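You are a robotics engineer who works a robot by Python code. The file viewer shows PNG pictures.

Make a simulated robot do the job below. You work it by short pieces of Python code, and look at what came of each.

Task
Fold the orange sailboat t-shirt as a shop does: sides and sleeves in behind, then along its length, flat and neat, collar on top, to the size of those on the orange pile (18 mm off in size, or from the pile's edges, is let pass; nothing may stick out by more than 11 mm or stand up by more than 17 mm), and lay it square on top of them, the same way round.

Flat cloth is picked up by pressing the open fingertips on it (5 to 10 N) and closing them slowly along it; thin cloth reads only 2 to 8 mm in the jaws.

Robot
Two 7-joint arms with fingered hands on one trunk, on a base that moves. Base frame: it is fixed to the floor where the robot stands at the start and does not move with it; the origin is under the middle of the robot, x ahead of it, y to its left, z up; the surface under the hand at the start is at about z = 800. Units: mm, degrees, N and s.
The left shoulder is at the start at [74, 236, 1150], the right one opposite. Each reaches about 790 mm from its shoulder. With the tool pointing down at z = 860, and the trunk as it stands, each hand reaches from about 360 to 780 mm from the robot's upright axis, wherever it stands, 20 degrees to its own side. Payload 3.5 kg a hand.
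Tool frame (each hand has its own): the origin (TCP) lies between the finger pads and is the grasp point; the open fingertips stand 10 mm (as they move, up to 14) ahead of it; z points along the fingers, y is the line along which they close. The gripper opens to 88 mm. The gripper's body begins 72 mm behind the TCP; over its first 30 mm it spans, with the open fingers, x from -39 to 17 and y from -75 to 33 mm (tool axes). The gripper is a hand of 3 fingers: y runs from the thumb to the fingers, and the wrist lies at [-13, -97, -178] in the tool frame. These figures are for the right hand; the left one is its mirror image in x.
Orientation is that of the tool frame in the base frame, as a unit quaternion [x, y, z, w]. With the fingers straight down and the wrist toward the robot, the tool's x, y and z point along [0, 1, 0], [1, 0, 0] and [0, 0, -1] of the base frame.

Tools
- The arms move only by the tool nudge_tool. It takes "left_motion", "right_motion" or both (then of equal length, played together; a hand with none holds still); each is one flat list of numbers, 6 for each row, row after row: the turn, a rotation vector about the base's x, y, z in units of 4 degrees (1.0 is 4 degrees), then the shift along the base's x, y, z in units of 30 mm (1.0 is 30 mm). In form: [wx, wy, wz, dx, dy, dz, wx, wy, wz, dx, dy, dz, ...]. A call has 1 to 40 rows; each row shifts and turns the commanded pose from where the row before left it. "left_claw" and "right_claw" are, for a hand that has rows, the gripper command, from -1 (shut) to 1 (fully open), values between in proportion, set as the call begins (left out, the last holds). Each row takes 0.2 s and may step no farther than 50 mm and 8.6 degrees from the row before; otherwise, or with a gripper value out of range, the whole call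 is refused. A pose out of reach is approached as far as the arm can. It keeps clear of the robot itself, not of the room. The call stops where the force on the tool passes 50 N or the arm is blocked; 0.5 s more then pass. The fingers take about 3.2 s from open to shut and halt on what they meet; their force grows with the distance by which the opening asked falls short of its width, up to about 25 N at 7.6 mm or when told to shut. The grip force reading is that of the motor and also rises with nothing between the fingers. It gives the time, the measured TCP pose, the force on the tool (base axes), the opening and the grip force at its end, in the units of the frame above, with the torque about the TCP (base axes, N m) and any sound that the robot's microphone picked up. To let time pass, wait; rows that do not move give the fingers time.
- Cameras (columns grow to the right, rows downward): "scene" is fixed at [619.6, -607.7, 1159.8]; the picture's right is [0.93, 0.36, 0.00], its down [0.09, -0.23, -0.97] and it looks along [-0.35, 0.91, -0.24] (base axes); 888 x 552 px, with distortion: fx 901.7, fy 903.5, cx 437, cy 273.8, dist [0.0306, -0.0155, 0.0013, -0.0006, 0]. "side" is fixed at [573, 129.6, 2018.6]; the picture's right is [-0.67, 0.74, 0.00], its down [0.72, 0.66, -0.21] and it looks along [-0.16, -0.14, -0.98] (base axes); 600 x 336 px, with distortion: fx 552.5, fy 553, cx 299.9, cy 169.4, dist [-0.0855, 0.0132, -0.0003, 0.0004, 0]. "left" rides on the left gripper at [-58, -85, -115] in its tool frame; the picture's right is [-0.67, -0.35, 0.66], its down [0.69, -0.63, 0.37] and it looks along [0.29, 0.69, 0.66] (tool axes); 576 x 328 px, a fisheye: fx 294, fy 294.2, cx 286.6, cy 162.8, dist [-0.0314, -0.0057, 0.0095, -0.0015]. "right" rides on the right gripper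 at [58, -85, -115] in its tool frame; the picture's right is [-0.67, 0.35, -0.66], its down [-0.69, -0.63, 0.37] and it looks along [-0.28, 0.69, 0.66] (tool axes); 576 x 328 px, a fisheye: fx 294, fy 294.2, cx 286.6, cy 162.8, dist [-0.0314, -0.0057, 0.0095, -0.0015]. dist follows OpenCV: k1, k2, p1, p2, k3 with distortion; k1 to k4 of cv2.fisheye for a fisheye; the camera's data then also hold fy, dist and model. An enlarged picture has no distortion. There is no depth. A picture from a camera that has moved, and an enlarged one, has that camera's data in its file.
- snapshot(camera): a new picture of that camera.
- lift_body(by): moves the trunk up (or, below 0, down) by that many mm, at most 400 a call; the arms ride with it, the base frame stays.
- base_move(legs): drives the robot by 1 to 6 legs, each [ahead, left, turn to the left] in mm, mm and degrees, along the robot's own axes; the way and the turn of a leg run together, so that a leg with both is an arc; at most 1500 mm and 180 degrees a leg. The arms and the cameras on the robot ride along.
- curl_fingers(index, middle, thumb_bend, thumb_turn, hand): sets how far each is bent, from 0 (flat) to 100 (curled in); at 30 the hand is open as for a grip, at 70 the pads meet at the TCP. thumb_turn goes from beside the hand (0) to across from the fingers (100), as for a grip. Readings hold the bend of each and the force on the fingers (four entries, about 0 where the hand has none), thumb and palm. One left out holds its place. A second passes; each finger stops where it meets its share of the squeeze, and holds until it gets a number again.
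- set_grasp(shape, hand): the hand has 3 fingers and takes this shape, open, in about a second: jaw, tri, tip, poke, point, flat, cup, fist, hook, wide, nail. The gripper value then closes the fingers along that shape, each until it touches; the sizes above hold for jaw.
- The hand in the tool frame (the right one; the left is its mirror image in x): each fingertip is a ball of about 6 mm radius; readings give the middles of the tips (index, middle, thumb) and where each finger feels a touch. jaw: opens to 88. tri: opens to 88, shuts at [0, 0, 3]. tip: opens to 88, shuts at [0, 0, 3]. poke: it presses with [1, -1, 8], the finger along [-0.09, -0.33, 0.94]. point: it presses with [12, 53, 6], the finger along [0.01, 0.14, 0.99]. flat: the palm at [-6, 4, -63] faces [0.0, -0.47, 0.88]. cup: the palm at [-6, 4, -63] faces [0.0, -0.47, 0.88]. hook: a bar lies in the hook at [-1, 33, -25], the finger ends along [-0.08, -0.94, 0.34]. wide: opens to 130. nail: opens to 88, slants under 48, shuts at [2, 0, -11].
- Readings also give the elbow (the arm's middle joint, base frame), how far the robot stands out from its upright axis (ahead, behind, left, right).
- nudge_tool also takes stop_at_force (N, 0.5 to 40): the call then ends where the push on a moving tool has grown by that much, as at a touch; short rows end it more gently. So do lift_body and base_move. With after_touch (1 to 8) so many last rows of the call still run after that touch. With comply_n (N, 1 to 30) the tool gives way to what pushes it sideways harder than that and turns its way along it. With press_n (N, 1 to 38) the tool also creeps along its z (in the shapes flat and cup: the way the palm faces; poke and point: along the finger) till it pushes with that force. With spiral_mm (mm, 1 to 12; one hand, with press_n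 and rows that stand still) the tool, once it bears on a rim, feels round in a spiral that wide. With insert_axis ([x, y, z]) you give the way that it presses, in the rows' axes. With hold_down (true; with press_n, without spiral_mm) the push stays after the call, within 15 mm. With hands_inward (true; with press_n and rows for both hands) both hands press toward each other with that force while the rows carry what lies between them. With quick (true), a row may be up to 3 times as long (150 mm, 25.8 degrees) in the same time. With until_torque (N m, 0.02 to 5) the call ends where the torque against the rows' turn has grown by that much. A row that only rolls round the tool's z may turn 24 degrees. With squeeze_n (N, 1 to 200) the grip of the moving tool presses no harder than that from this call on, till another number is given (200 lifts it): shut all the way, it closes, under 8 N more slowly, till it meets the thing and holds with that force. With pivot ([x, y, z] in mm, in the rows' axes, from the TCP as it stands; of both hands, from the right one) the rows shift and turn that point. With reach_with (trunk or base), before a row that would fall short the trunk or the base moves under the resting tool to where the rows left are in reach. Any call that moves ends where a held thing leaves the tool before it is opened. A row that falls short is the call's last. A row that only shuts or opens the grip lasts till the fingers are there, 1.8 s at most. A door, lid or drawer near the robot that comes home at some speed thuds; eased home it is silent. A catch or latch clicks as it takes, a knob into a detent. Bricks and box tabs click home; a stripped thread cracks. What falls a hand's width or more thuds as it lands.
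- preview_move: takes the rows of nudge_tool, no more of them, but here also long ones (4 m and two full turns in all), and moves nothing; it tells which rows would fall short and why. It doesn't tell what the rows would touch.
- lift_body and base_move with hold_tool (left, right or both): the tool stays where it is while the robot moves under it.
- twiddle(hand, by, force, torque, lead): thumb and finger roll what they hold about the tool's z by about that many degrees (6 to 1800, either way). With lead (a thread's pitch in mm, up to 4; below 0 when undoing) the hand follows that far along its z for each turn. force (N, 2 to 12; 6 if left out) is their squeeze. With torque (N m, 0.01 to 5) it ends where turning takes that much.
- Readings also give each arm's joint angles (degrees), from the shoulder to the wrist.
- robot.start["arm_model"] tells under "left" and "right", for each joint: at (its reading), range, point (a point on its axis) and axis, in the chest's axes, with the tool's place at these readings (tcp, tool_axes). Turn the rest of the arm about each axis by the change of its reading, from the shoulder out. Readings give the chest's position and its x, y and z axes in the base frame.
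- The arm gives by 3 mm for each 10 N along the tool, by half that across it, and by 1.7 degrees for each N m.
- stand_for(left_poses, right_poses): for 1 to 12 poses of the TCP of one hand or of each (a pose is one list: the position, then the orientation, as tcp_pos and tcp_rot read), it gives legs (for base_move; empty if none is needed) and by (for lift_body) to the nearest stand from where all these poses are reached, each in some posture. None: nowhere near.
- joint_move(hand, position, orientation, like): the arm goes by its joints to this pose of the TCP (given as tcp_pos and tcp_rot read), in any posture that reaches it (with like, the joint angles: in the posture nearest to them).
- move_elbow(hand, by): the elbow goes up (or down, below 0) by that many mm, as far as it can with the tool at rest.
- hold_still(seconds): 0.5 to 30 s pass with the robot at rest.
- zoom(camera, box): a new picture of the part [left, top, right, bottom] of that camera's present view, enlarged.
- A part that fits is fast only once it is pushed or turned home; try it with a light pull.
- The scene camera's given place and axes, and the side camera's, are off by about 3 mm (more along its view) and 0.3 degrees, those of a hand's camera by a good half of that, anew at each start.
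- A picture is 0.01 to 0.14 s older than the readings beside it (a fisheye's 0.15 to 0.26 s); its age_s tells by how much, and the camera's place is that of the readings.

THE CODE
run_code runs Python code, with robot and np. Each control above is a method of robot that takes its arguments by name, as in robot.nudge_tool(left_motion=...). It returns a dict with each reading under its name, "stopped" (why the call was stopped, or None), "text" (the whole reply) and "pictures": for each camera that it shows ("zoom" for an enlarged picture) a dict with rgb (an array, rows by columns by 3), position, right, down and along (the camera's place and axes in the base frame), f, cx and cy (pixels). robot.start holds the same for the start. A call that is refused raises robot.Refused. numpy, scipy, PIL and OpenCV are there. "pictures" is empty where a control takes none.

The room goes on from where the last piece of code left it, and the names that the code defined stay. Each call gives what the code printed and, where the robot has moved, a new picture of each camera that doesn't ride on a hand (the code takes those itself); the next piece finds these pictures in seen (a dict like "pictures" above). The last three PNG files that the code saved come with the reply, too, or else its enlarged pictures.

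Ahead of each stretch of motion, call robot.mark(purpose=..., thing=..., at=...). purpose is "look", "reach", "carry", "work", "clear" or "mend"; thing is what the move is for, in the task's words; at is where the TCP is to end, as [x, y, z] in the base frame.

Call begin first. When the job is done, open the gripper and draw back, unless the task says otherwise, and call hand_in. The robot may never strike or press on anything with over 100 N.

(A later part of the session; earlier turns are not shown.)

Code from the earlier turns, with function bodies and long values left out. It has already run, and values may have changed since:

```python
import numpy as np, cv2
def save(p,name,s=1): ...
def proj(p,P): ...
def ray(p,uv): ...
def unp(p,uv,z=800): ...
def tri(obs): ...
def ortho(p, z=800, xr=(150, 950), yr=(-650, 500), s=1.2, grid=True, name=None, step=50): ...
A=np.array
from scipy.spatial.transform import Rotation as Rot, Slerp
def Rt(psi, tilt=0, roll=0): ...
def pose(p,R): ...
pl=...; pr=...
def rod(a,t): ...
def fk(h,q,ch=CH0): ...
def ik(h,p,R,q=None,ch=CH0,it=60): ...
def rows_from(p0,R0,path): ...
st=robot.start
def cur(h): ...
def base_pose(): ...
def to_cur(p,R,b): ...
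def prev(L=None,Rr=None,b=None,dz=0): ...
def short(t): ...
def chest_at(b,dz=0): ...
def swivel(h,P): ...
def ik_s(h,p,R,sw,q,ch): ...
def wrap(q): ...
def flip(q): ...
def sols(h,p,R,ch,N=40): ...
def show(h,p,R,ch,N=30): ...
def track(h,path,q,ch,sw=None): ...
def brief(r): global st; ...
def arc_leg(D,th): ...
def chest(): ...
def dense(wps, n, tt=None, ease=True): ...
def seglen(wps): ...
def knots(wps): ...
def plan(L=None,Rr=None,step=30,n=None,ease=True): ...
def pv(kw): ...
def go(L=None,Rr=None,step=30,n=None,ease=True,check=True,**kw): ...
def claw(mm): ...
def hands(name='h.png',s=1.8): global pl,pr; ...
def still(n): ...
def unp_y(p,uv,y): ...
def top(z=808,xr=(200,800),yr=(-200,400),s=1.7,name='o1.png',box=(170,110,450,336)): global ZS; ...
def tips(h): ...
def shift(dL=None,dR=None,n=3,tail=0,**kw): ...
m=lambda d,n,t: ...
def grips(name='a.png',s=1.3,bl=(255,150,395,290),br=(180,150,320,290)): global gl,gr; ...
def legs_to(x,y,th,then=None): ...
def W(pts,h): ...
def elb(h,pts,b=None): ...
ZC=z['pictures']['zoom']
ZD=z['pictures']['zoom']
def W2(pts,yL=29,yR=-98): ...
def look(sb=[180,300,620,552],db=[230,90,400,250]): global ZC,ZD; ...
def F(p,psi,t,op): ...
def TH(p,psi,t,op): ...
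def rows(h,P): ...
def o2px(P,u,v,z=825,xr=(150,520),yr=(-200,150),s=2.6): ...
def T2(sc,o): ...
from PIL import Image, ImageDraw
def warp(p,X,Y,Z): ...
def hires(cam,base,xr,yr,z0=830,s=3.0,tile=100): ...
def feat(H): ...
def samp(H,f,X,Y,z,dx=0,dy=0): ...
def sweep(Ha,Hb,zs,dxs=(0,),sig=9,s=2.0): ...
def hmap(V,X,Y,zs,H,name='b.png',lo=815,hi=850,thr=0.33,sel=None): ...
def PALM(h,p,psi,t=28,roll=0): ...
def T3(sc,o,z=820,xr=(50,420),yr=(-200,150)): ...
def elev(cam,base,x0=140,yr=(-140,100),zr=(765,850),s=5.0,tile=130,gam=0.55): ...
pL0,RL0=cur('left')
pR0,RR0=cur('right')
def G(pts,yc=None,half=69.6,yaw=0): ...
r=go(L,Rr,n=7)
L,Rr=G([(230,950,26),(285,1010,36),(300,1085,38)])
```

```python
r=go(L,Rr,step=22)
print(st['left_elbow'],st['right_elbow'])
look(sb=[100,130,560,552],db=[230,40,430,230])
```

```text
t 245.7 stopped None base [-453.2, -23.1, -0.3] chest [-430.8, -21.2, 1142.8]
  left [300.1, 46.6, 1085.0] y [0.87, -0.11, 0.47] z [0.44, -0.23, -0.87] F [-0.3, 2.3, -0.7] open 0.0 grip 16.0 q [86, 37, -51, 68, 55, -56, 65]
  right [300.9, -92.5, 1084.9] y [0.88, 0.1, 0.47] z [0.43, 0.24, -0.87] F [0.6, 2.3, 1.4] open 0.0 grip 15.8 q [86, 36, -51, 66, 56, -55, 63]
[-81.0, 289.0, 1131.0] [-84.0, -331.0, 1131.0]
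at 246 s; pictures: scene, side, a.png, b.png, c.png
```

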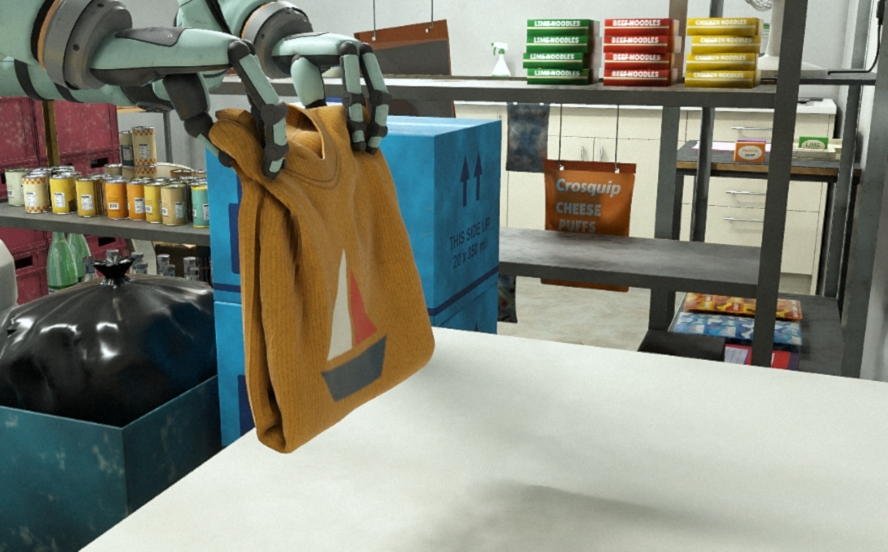

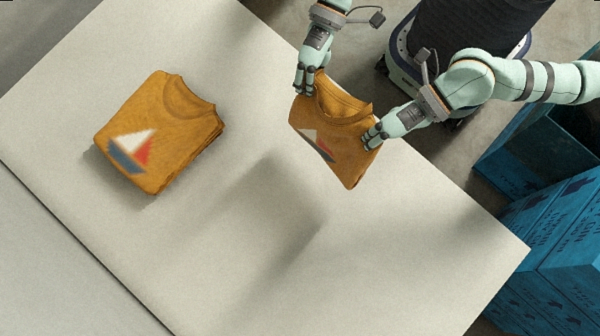

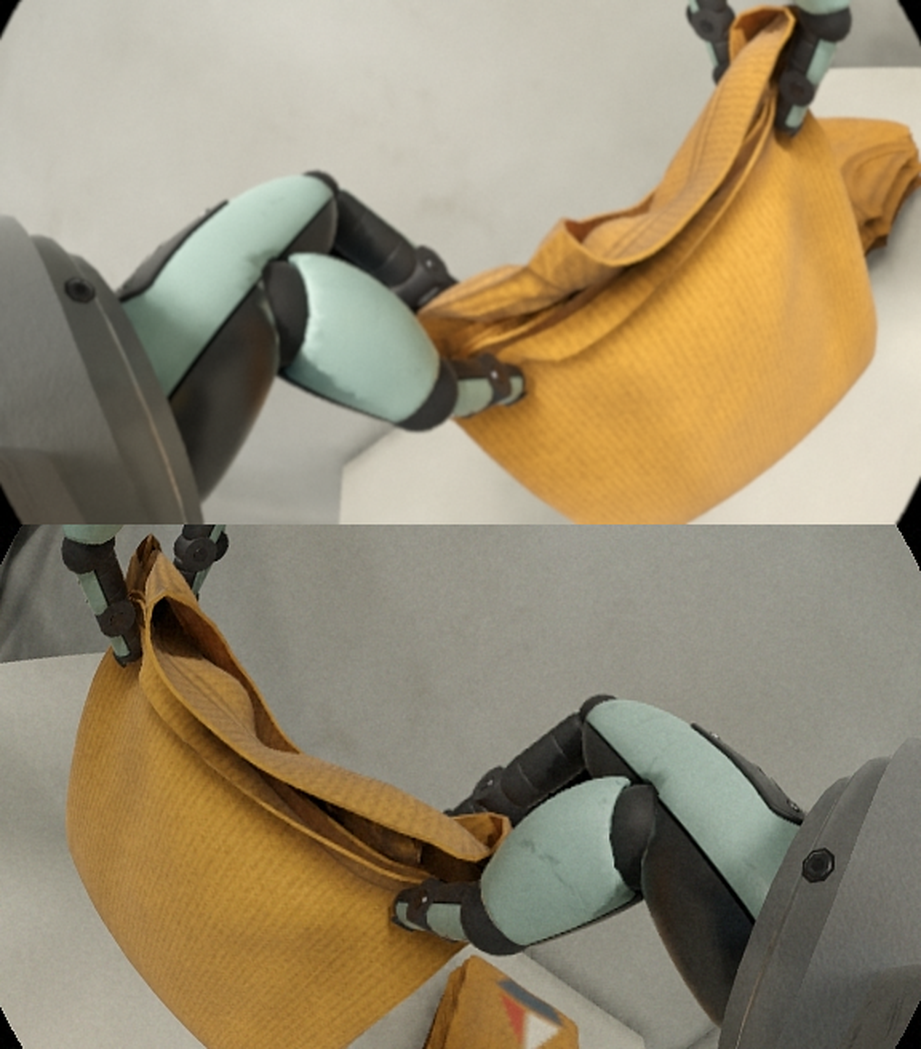

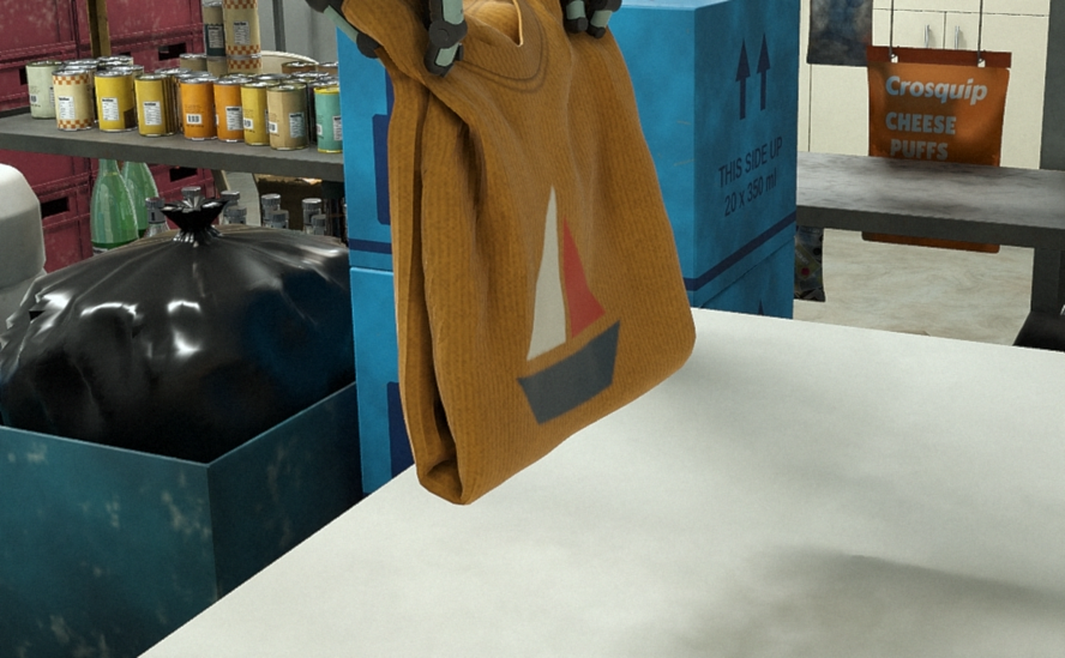

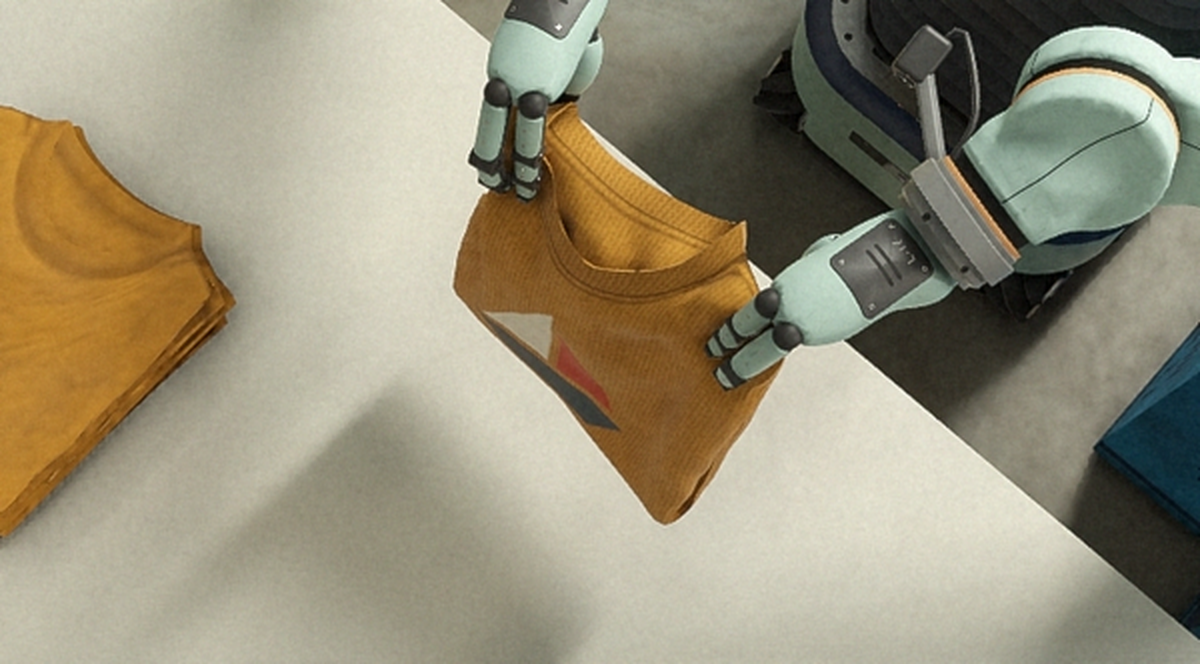

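```python
print(tri([(ZC,(467/1.2,502/1.2)),(ZD,(456/2,291/2))]),tri([(ZC,(688/1.2,364/1.2)),(ZD,(666/2,523/2))]))
print(unp_y(ZC,(445/1.2,502/1.2),-120))
Zb=robot.zoom(camera='side',box=[0,0,420,235])['pictures']['zoom']; save(Zb,'a.png',1.8)
print(legs_to(-125,-342,0))
L,Rr=G([(632,1060,38),(600,1010,34),(530,935,24),(453,862,12)],yc=-343)
print(prev(L,Rr,b=(-125,-342,0)))
for h,P in (('left',L),('right',Rr)):
    q=A(st[h+'_joint angles'],float)
    for p,R in P:
        q,e,pts=ik(h,p,R,q=q,ch=chest_at((-125,-342,0))); print(h,q,round(e,1),pts[3],pts[5])
```

```text
(array([ 329.5, -120.2,  897.7]), [np.float64(4.096343347574793), np.float64(4.096343347574824)]) (array([354.2,  70.2, 900.6]), [np.float64(2.2876689170458944), np.float64(2.287668917045819)])
[[ 313.9 -120.   896. ]]
[329.0341284315701, -318.0400458401965, 0.3]
every row is in reach
left [ 84.6  33.7 -52.6  63.3  51.5 -51.5  63.4] 0.0 [ 246.   -38.3 1118.6] [ 471.2 -210.2 1166.5]
left [ 75.   36.7 -53.4  77.3  35.3 -51.8  76.7] 0.3 [ 229.4   -8.4 1075.6] [ 431.9 -210.1 1105.1]
left [ 55.6  36.9 -51.9  94.8   3.  -54.3  93. ] 0.0 [178.1  21.1 990.1] [ 348.2 -210.3  999.4]
left [ 35.7  32.4 -52.5  99.7 -37.7 -52.  108.4] 0.1 [ 97.8  24.4 912. ] [ 261.8 -210.3  887.3]
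right [ 83.6  35.4 -51.9  64.4  52.6 -51.   62.3] 0.0 [ 244.5 -646.  1117. ] [ 471.7 -477.3 1166.3]
right [ 73.9  38.3 -52.4  78.2  36.2 -50.8  75.4] 0.3 [ 226.8 -675.6 1074.1] [ 432.4 -477.4 1104.9]
right [ 54.   38.1 -50.1  95.6   3.3 -52.4  91.4] 0.0 [ 173.  -704.2  987.7] [ 348.8 -477.3  999.4]
right [ 33.2  32.9 -49.4 100.5 -38.9 -48.4 106.5] 0.1 [  88.2 -704.9  907.9] [ 262.3 -477.3  887.3]
at 246 s; pictures: scene, side, a.png
```

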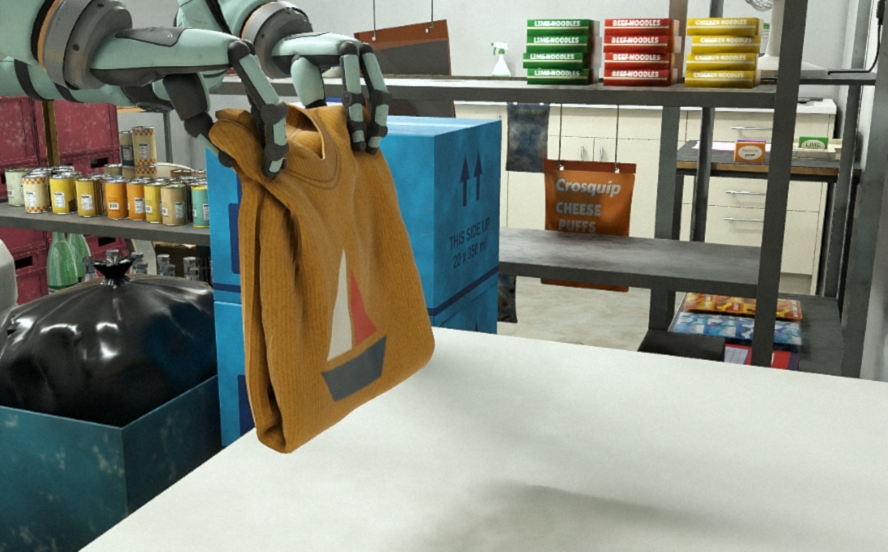

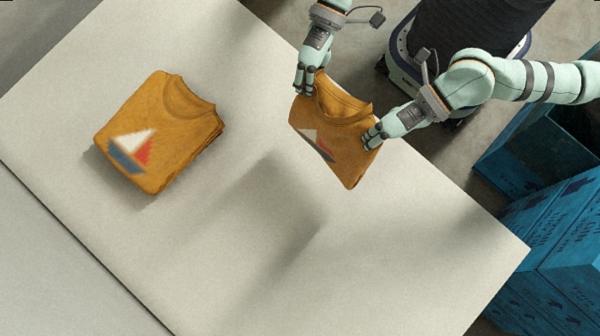

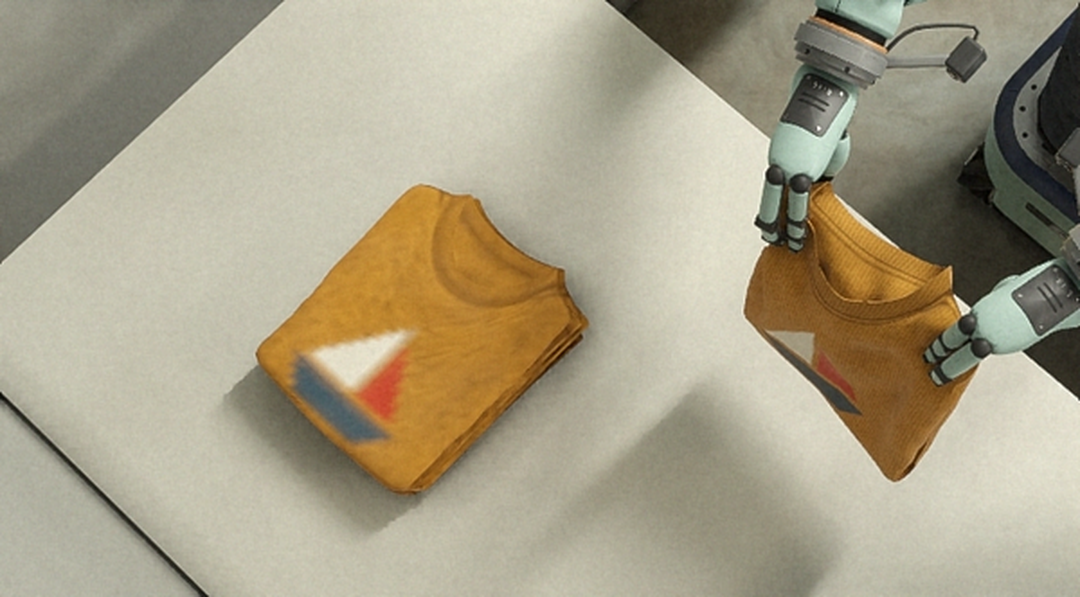

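```python
pN,RN=cur('left')
def recam(p,Tp,TR):
    M=TR*RN.inv(); q=dict(p)
    q['position']=A(Tp)+M.apply(A(p['position'])-pN)
    for k in ('right','down','along'): q[k]=M.apply(A(p[k]))
    return q
c1=recam(pl,[189.4,51,759.1],Rt(-10.3,28))
print(unp(c1,(862/1.6,146/1.6),0),unp(c1,(560/1.6,515/1.6),0),unp(c1,(920/1.6,152/1.6),0),unp(c1,(845/1.6,184/1.6),0))
c2=recam(pl,[75.8,55.1,842],Rt(-12,28))
print(unp(c2,(838/1.6,165/1.6),0),unp(c2,(918/1.6,176/1.6),0),unp(c2,(824/1.6,198/1.6),0))
```

```text
[[ 819.1 -808.6    0. ]] [[820.1 429.8   0. ]] [[ 620.6 -816.8    0. ]] [[ 807.5 -665.     0. ]]
[[ 810.1 -818.5    0. ]] [[ 512.1 -822.9    0. ]] [[ 794.4 -685.4    0. ]]
at 246 s; pictures: none, as the robot has not moved
```

```python
r=robot.base_move(legs=[legs_to(-150,-302,0)]); brief(r)
print(st['left_elbow'],st['right_elbow'])
hands('a.png',1.6)
ZD=robot.zoom(camera='side',box=[50,30,260,230])['pictures']['zoom']; save(ZD,'c.png',2)
```

```text
t 253.2 stopped stopped in leg 1: the robot was blocked (the scanner: something stands in the base's way); the commanded pose is now the measured one base [-158.1, -280.4, -0.2] chest [-138.9, -286.6, 1142.8]
  left [591.4, -216.4, 1084.8] y [0.88, -0.11, 0.47] z [0.44, -0.23, -0.87] F [0.5, 3.6, -0.6] open 0.0 grip 15.9 q [86, 37, -51, 68, 55, -56, 65]
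  right [593.1, -355.1, 1084.5] y [0.88, 0.11, 0.47] z [0.43, 0.24, -0.87] F [0.4, 0.3, 0.6] open 0.0 grip 16.2 q [86, 36, -51, 66, 56, -55, 63]
  ! stops so far: 1
  ! stopped in leg 1: the robot was blocked (the scanner: something stands in the base's way); the commanded pose is now the measured one
[210.0, 25.0, 1131.0] [209.0, -595.0, 1131.0]
at 253 s; pictures: scene, side, a.png, c.png
```

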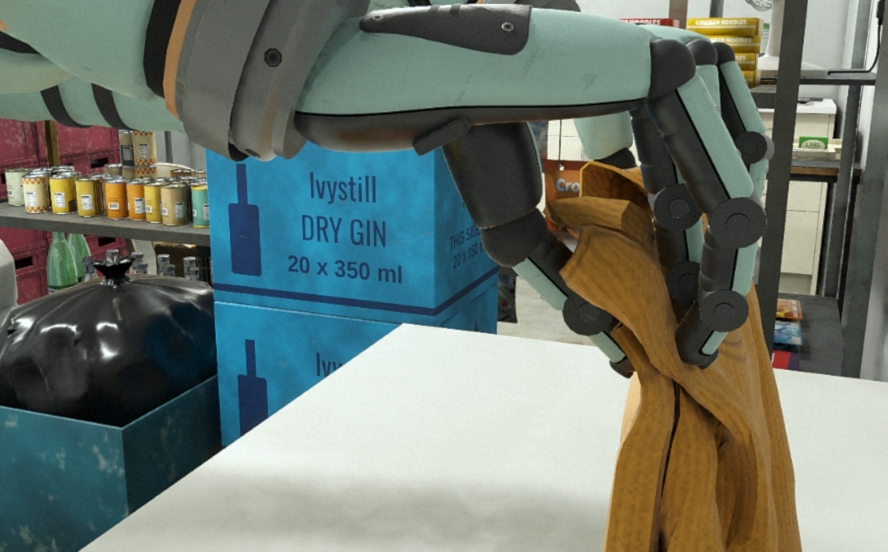

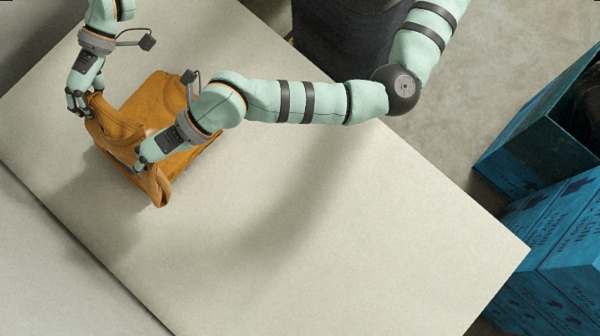

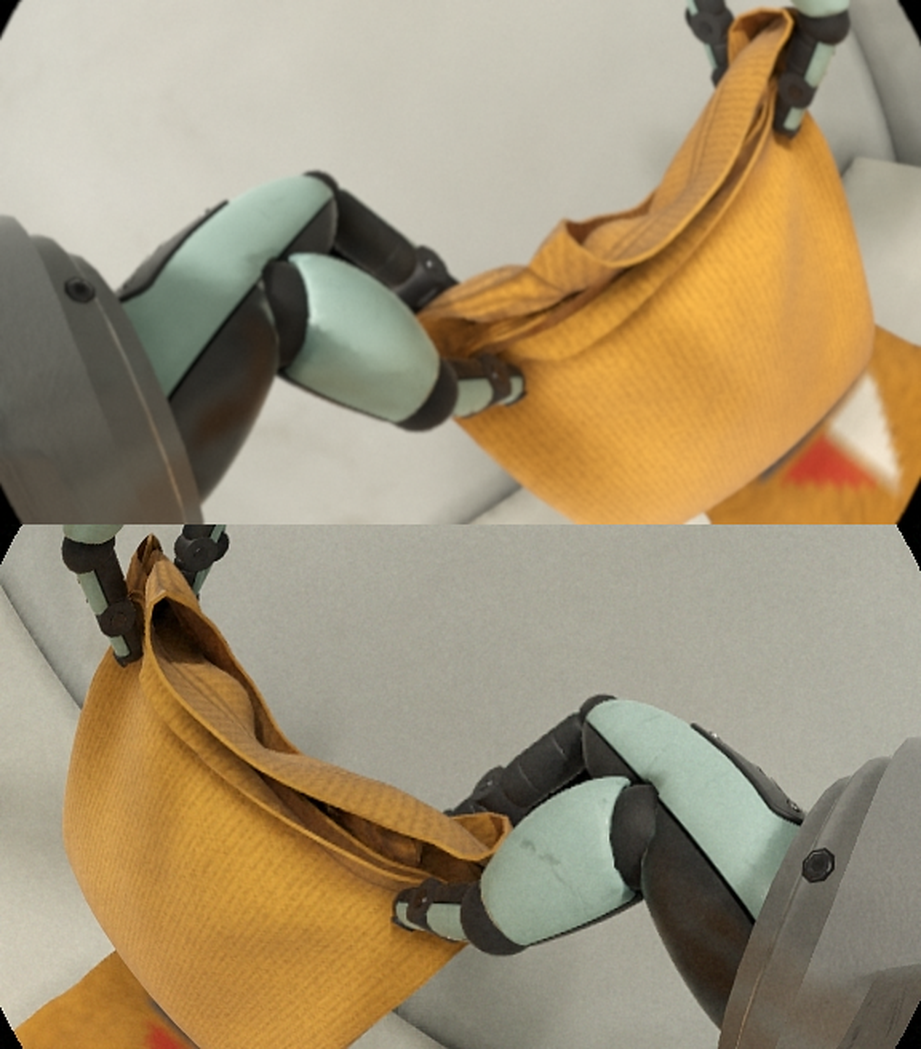

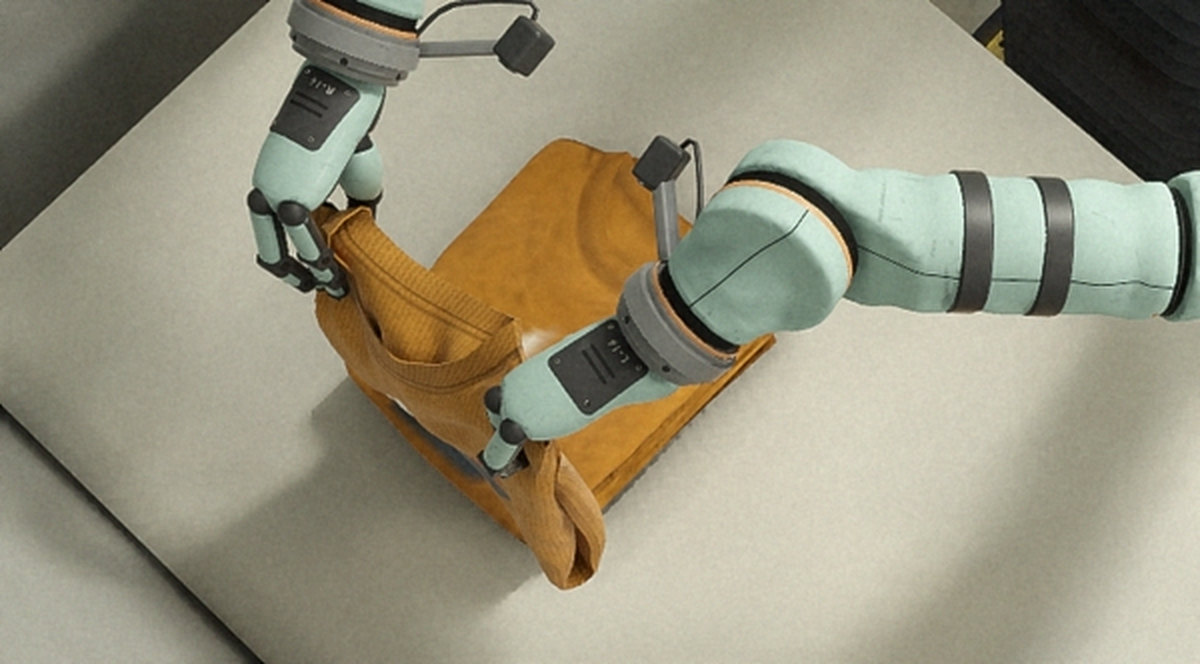

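```python
print(r['text'][:900])
Zb=robot.zoom(camera='side',box=[240,0,420,100])['pictures']['zoom']; save(Zb,'a.png',1.8)
print('left end',unp(ZD,(570/2,585/2),897), unp(ZD,(548/2,578/2),905),unp(ZD,(600/2,560/2),905))
Z3=robot.zoom(camera='side',box=[80,55,240,225])['pictures']['zoom']
ortho(Z3,z=897,xr=(400,720),yr=(-470,-150),s=2.6,name='b.png',step=25);
```

```text
t: 253.2
left_tcp_pos: [591.4, -216.4, 1084.8]
left_tcp_rot: [0.738, 0.625, 0.098, 0.237]
left_ft_force: [0.5, 3.6, -0.6]
left_wrist_torque: [-0.4, 0.0, -0.33]
left_opening: 0.0
left_finger_force: 15.9
left_shape: jaw
left_bend: [70.0, 70.0, 66.0, 100.0]
left_finger forces: [0.1, 0.0, 0.0, 0.0, 0.0, 0.0]
left_fingertips: [[-5.7, 2.6, 3.7], [8.2, 2.4, 4.1], [0.4, -14.2, 2.8]]
left_joint angles: [85.8, 36.9, -51.4, 68.0, 54.8, -56.3, 64.7]
left_elbow: [210.0, 25.0, 1131.0]
right_tcp_pos: [593.1, -355.1, 1084.5]
right_tcp_rot: [0.623, 0.739, 0.24, 0.091]
right_ft_force: [0.4, 0.3, 0.6]
right_wrist_torque: [0.0, -0.07, -0.14]
right_opening: 0.0
right_finger_force: 16.2
right_shape: jaw
right_bend: [69.0, 70.0, 66.0, 100.0]
right_finger forces: [0.0, 0.0, 0.1, 0.0, 0.0, 0.0]
right_fingertips: [[4.6, 4.5, 4.3], [-9.4, 4.8, 3.8], [0.4, -14.4, 2.9]]
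right_joint angles: [86.1, 36.0, -51.1, 66.4, 
left end [[ 643.4 -194.2  897. ]] [[ 649.  -205.2  905. ]] [[ 619.1 -189.1  905. ]]
at 253 s; pictures: a.png, b.png
```

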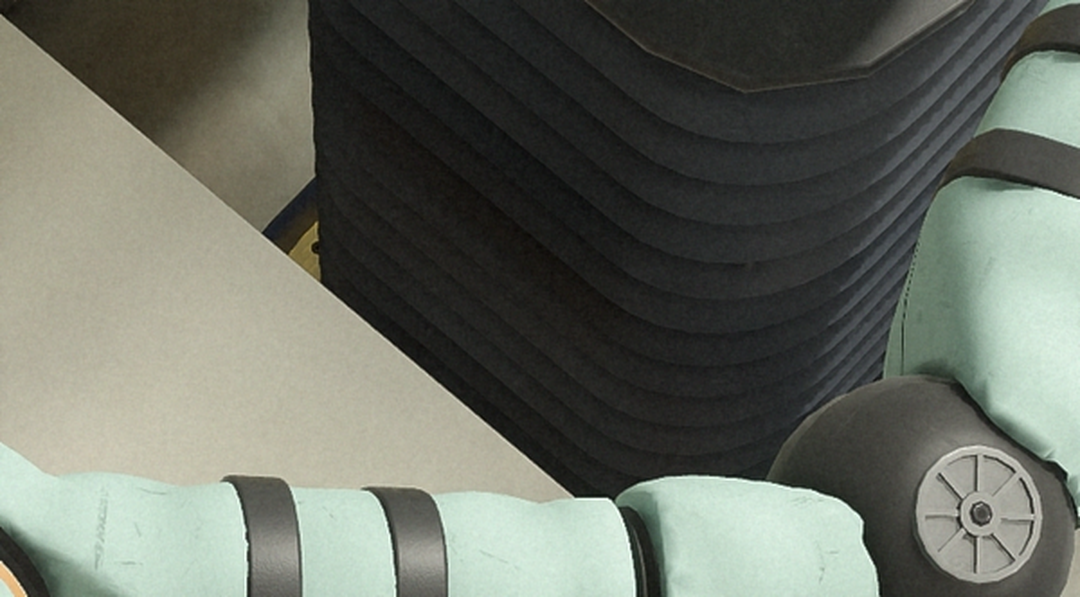

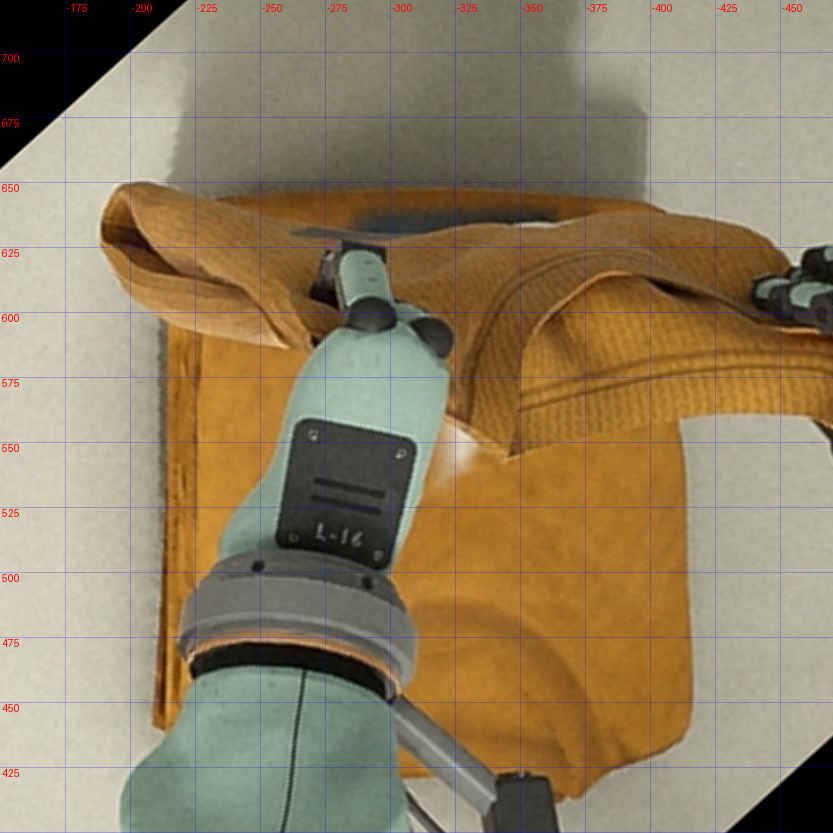

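```python
for h,i in (('left',0),('right',1)):
    q=A(st[h+'_joint angles'],float)
    for x,z,th in [(612,1045,38),(520,970,30),(453,860,10),(400,860,10)]:
        p,R=G([(x,z,th)],yc=-342)[i][0]
        q,e,pts=ik(h,p,R,q=q,ch=chest_at(st['robot x, y, heading'])); print(h,q,round(e,1),pts[3],pts[5])
L1,R1=G([(604,1078,38)],yc=-325,yaw=3); L2,R2=G([(611,1048,38)],yc=-341,yaw=5)
r=go(L1+L2,R1+R2,n=10)
hands('a.png',1.6)
Z3=robot.zoom(camera='side',box=[70,45,240,225])['pictures']['zoom']
ortho(Z3,z=855,xr=(380,720),yr=(-520,-180),s=2.6,name='b.png',step=25);
```

```text
left [ 88.6  22.7 -54.5  49.9  47.  -47.7  64. ] 0.0 [ 221.1  -39.9 1120.9] [ 451.2 -209.2 1151.5]
left [ 70.2  31.3 -57.9  85.7  19.2 -60.7  93.6] 0.0 [ 191.4   32.6 1039.9] [ 346.  -209.3 1053.1]
left [ 47.4  24.9 -61.7  85.9 -38.1 -58.3 118.7] 0.0 [116.3  33.5 929.9] [ 261.  -209.3  878.6]
left [ 41.2  26.7 -62.5  97.2 -37.2 -64.6 114.9] 0.1 [ 89.2  50.1 912.7] [ 208.  -209.3  878.6]
right [ 81.   40.1 -51.6  61.7  58.1 -43.8  51.9] 0.4 [ 201.6 -612.7 1112.9] [ 451.4 -476.2 1151.3]
right [ 59.3  47.8 -48.3  94.1  23.9 -47.9  80.9] 0.0 [ 143.8 -679.1 1035.2] [ 346.5 -476.3 1053. ]
right [ 27.2  30.8 -34.2  94.1 -50.7 -28.3 102.4] 0.1 [  28.8 -643.9  894. ] [ 261.6 -476.3  878.7]
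right [ 19.6  33.4 -35.2 105.2 -48.6 -33.   99.9] 0.1 [ -11.3 -661.   887. ] [ 208.6 -476.3  878.7]
t 256.6 stopped None base [-158.0, -280.4, -0.2] chest [-138.9, -287.1, 1142.8]
  left [605.1, -271.8, 1047.8] y [0.88, -0.03, 0.47] z [0.46, -0.19, -0.87] F [-0.5, 1.8, -0.7] open 0.0 grip 16.0 q [87, 25, -53, 57, 43, -57, 74]
  right [616.7, -409.9, 1047.7] y [0.86, 0.18, 0.47] z [0.42, 0.27, -0.87] F [-0.5, 2.0, 3.3] open 0.0 grip 16.2 q [82, 38, -50, 58, 66, -41, 40]
  ! stops so far: 1
at 257 s; pictures: scene, side, a.png, b.png
```

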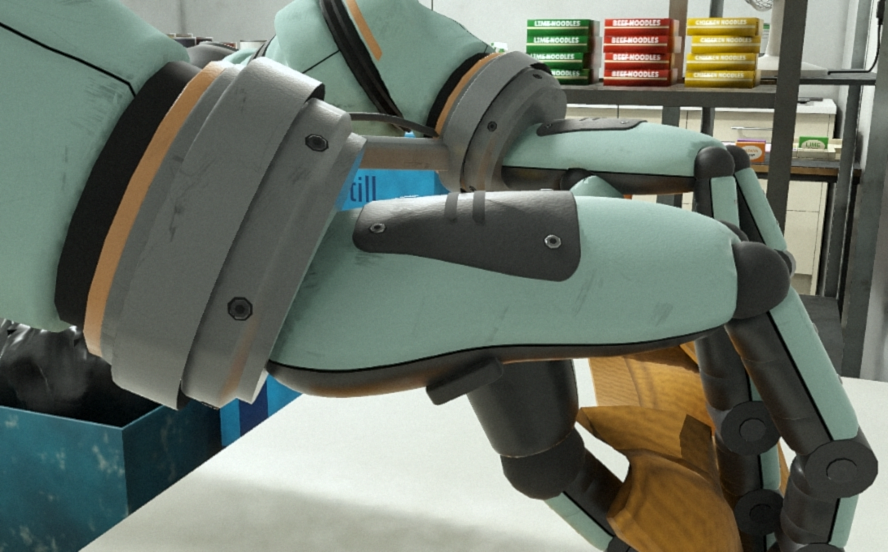

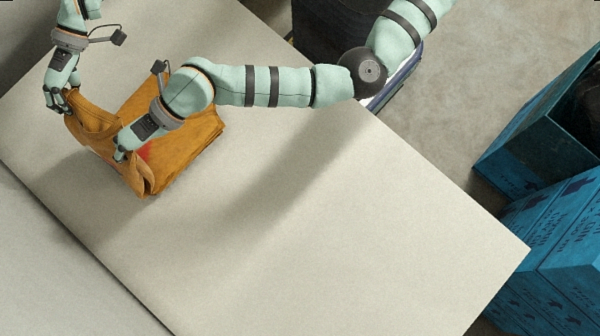

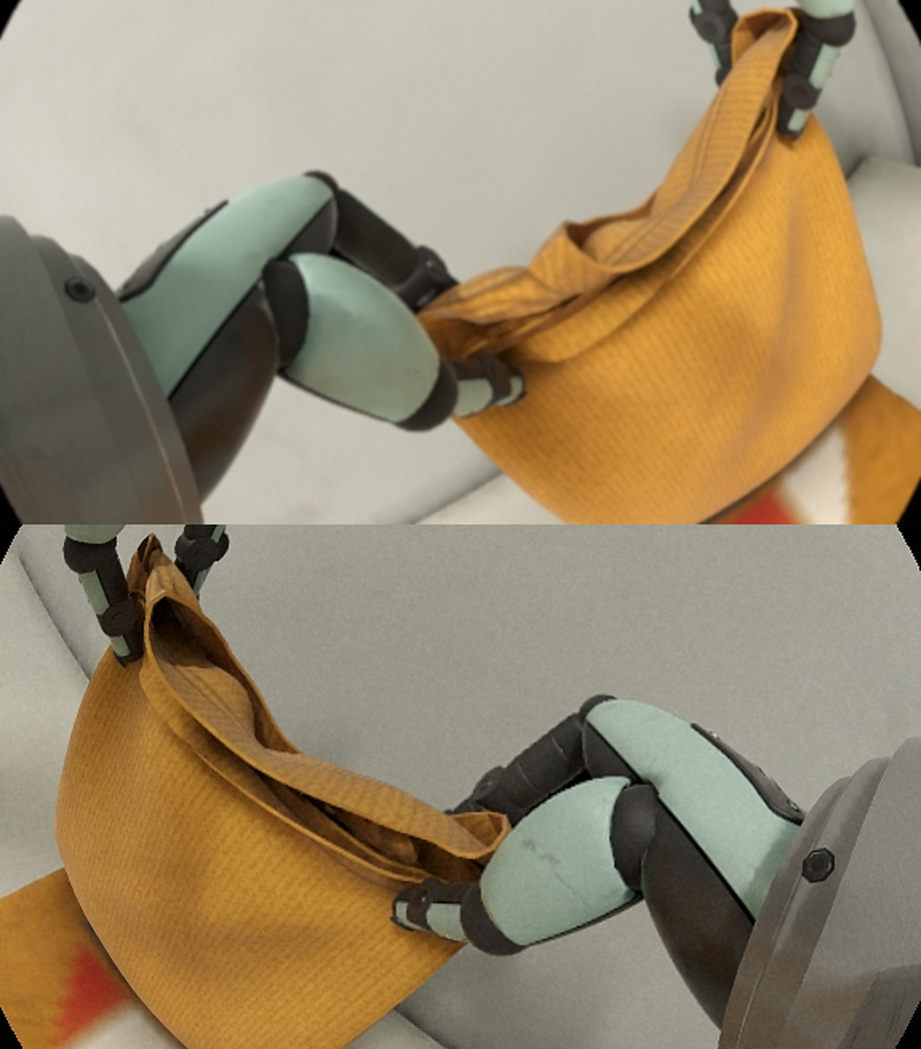

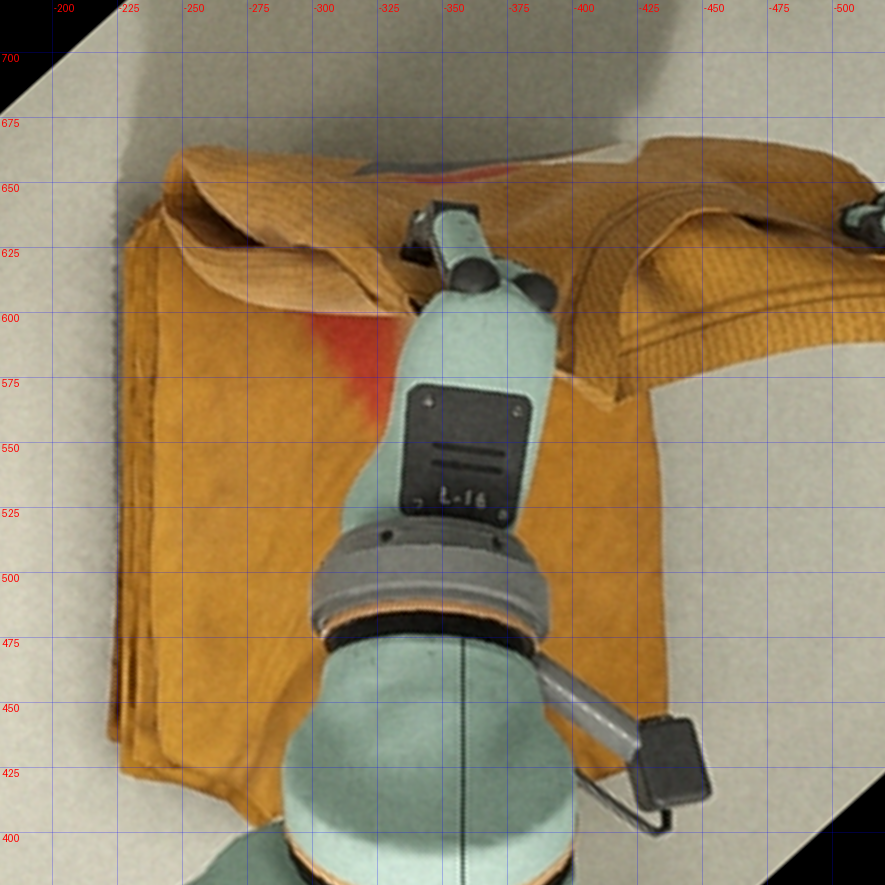

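```python
L=[];Rr=[]
for x,z,th,yw in [(600,1035,38,5),(566,1010,36,3),(524,968,30,1),(492,922,22,0)]:
    a,b=G([(x,z,th)],yc=-342,yaw=yw); L+=a; Rr+=b
r=go(L,Rr,step=14)
print(st['left_elbow'],st['right_elbow'])
def lookp(z=865,xr=(370,710)):
    global Z3
    hands('a.png',1.6)
    Z3=robot.zoom(camera='side',box=[70,45,240,225])['pictures']['zoom']
    ortho(Z3,z=z,xr=xr,yr=(-510,-170),s=2.8,name='b.png',step=25)
lookp()
```

```text
t 260.3 stopped None base [-158.0, -280.4, -0.2] chest [-140.3, -287.0, 1143.3]
  left [492.1, -272.5, 922.9] y [0.71, -0.11, 0.69] z [0.66, -0.22, -0.71] F [1.8, 1.9, -0.4] open 0.0 grip 16.0 q [58, 30, -57, 91, -3, -59, 100]
  right [492.0, -411.3, 922.5] y [0.71, 0.11, 0.69] z [0.66, 0.24, -0.71] F [-2.9, 1.2, 2.9] open 0.0 grip 15.8 q [43, 38, -37, 98, 1, -42, 77]
  ! stops so far: 1
[156.0, 36.0, 985.0] [95.0, -669.0, 951.0]
at 260 s; pictures: scene, side, a.png, b.png
```

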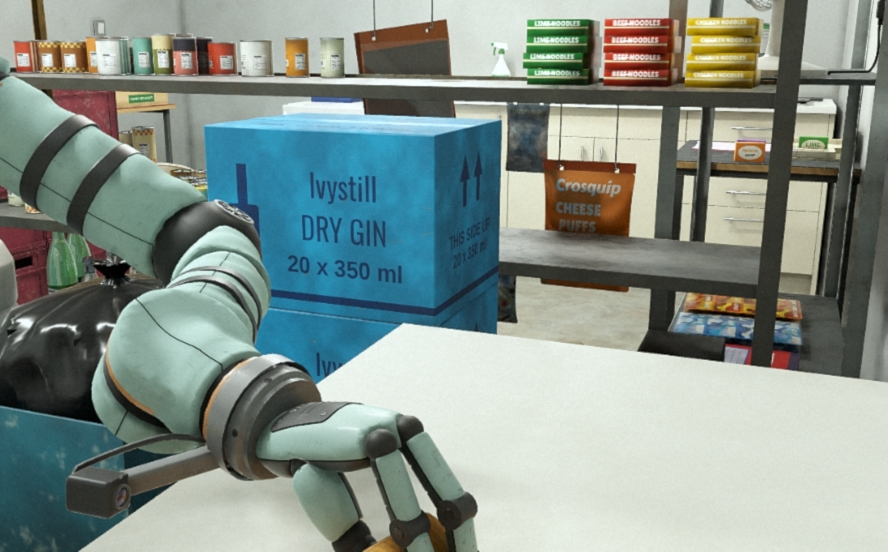

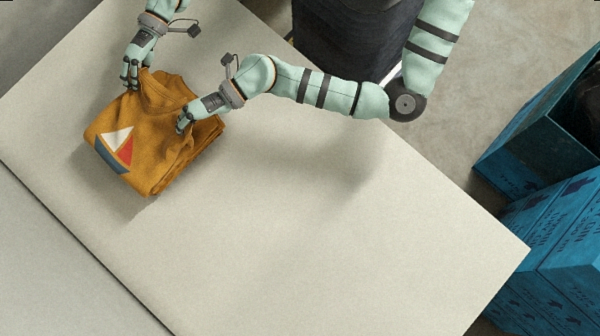

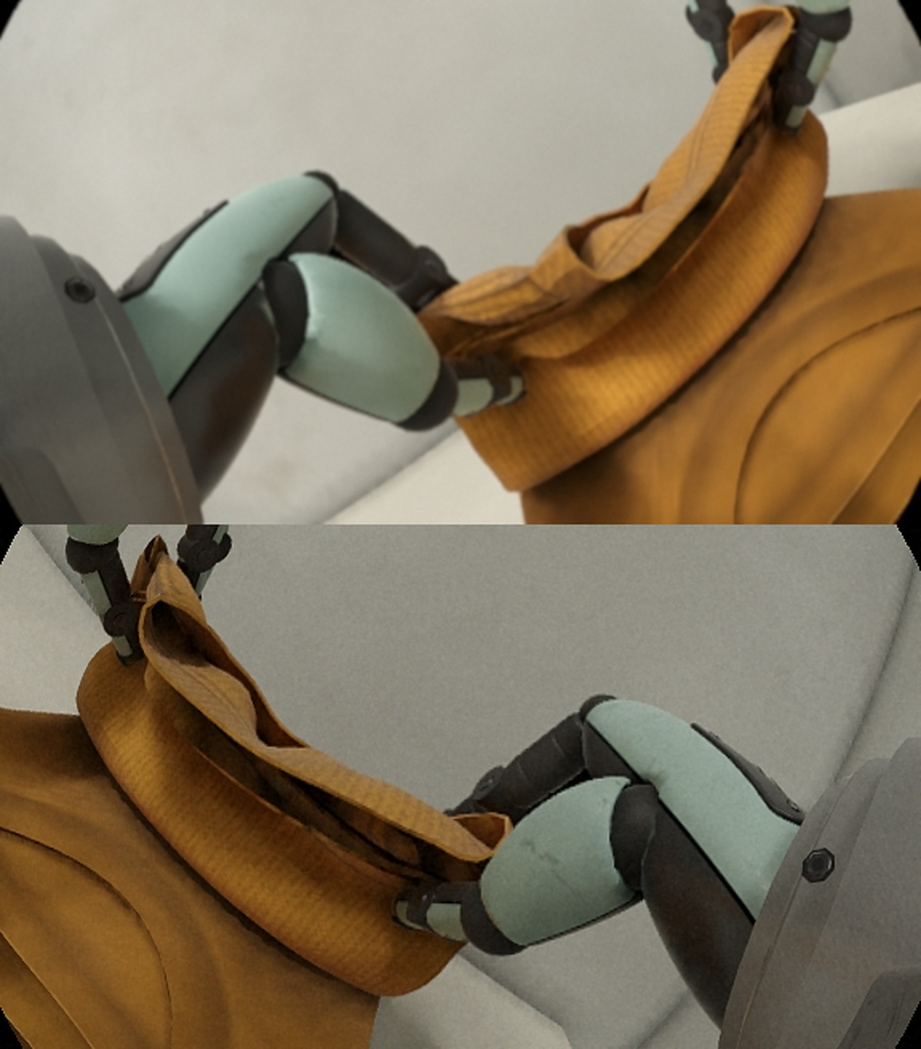

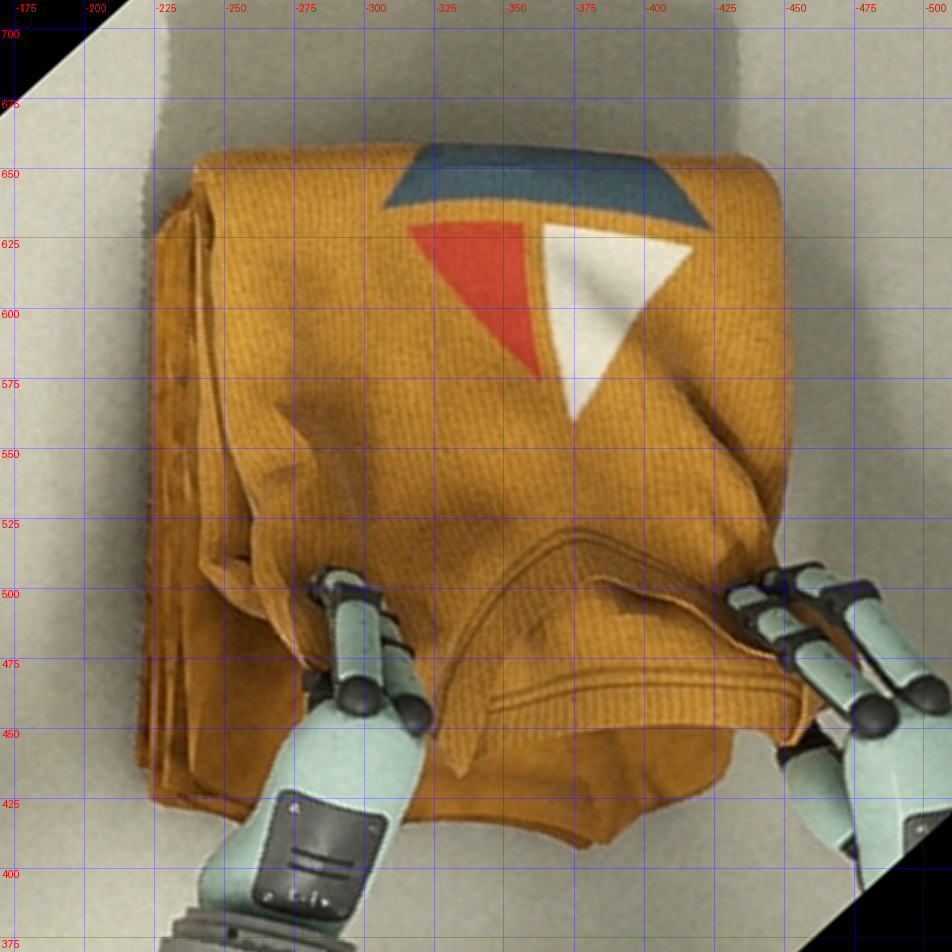

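```python
L,Rr=G([(472,893,17),(454,868,11)],yc=-340.5)
r=go(L,Rr,step=10)
print(tips('left'),tips('right'),st['left_elbow'],st['right_elbow'])
lookp()
EL=elev('left',pl,x0=430,yr=(-465,-225),zr=(795,900),gam=0.7); ER=elev('right',pr,x0=430,yr=(-465,-225),zr=(795,900),gam=0.7)
Image.fromarray(np.concatenate([EL,ER],0)).save('c.png'); print(pl['position'],pr['position'])
```

```text
t 263.2 stopped stopped in row 7 (right hand): the arm was blocked (forearm on something outside); the commanded pose is now the measured one base [-158.2, -280.2, -0.2] chest [-142.8, -286.5, 1143.8]
  left [454.0, -270.2, 877.3] y [0.55, -0.1, 0.83] z [0.8, -0.23, -0.56] F [0.1, 2.9, 4.5] open 0.0 grip 16.3 q [47, 28, -59, 90, -35, -57, 115]
  right [455.6, -411.4, 877.6] y [0.55, 0.11, 0.83] z [0.8, 0.23, -0.56] F [-1.0, 1.5, 3.6] open 0.0 grip 15.7 q [28, 28, -31, 96, -43, -28, 91]
  ! stops so far: 2
  ! stopped in row 7 (right hand): the arm was blocked (forearm on something outside); the commanded pose is now the measured one
[[458.1, -277.1, 878.7], [462.7, -262.7, 878.9], [449.0, -271.1, 866.0]] [[460.9, -405.9, 880.0], [464.9, -417.5, 879.4], [451.7, -412.1, 865.8]] [113.0, 37.0, 935.0] [28.0, -642.0, 890.0]
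[ 301.5 -291.1  874.9] [ 303.2 -391.8  874.4]
at 264 s; hardest press of base, trunk or arm so far: 61 N; pictures: scene, side, a.png, b.png, c.png
```

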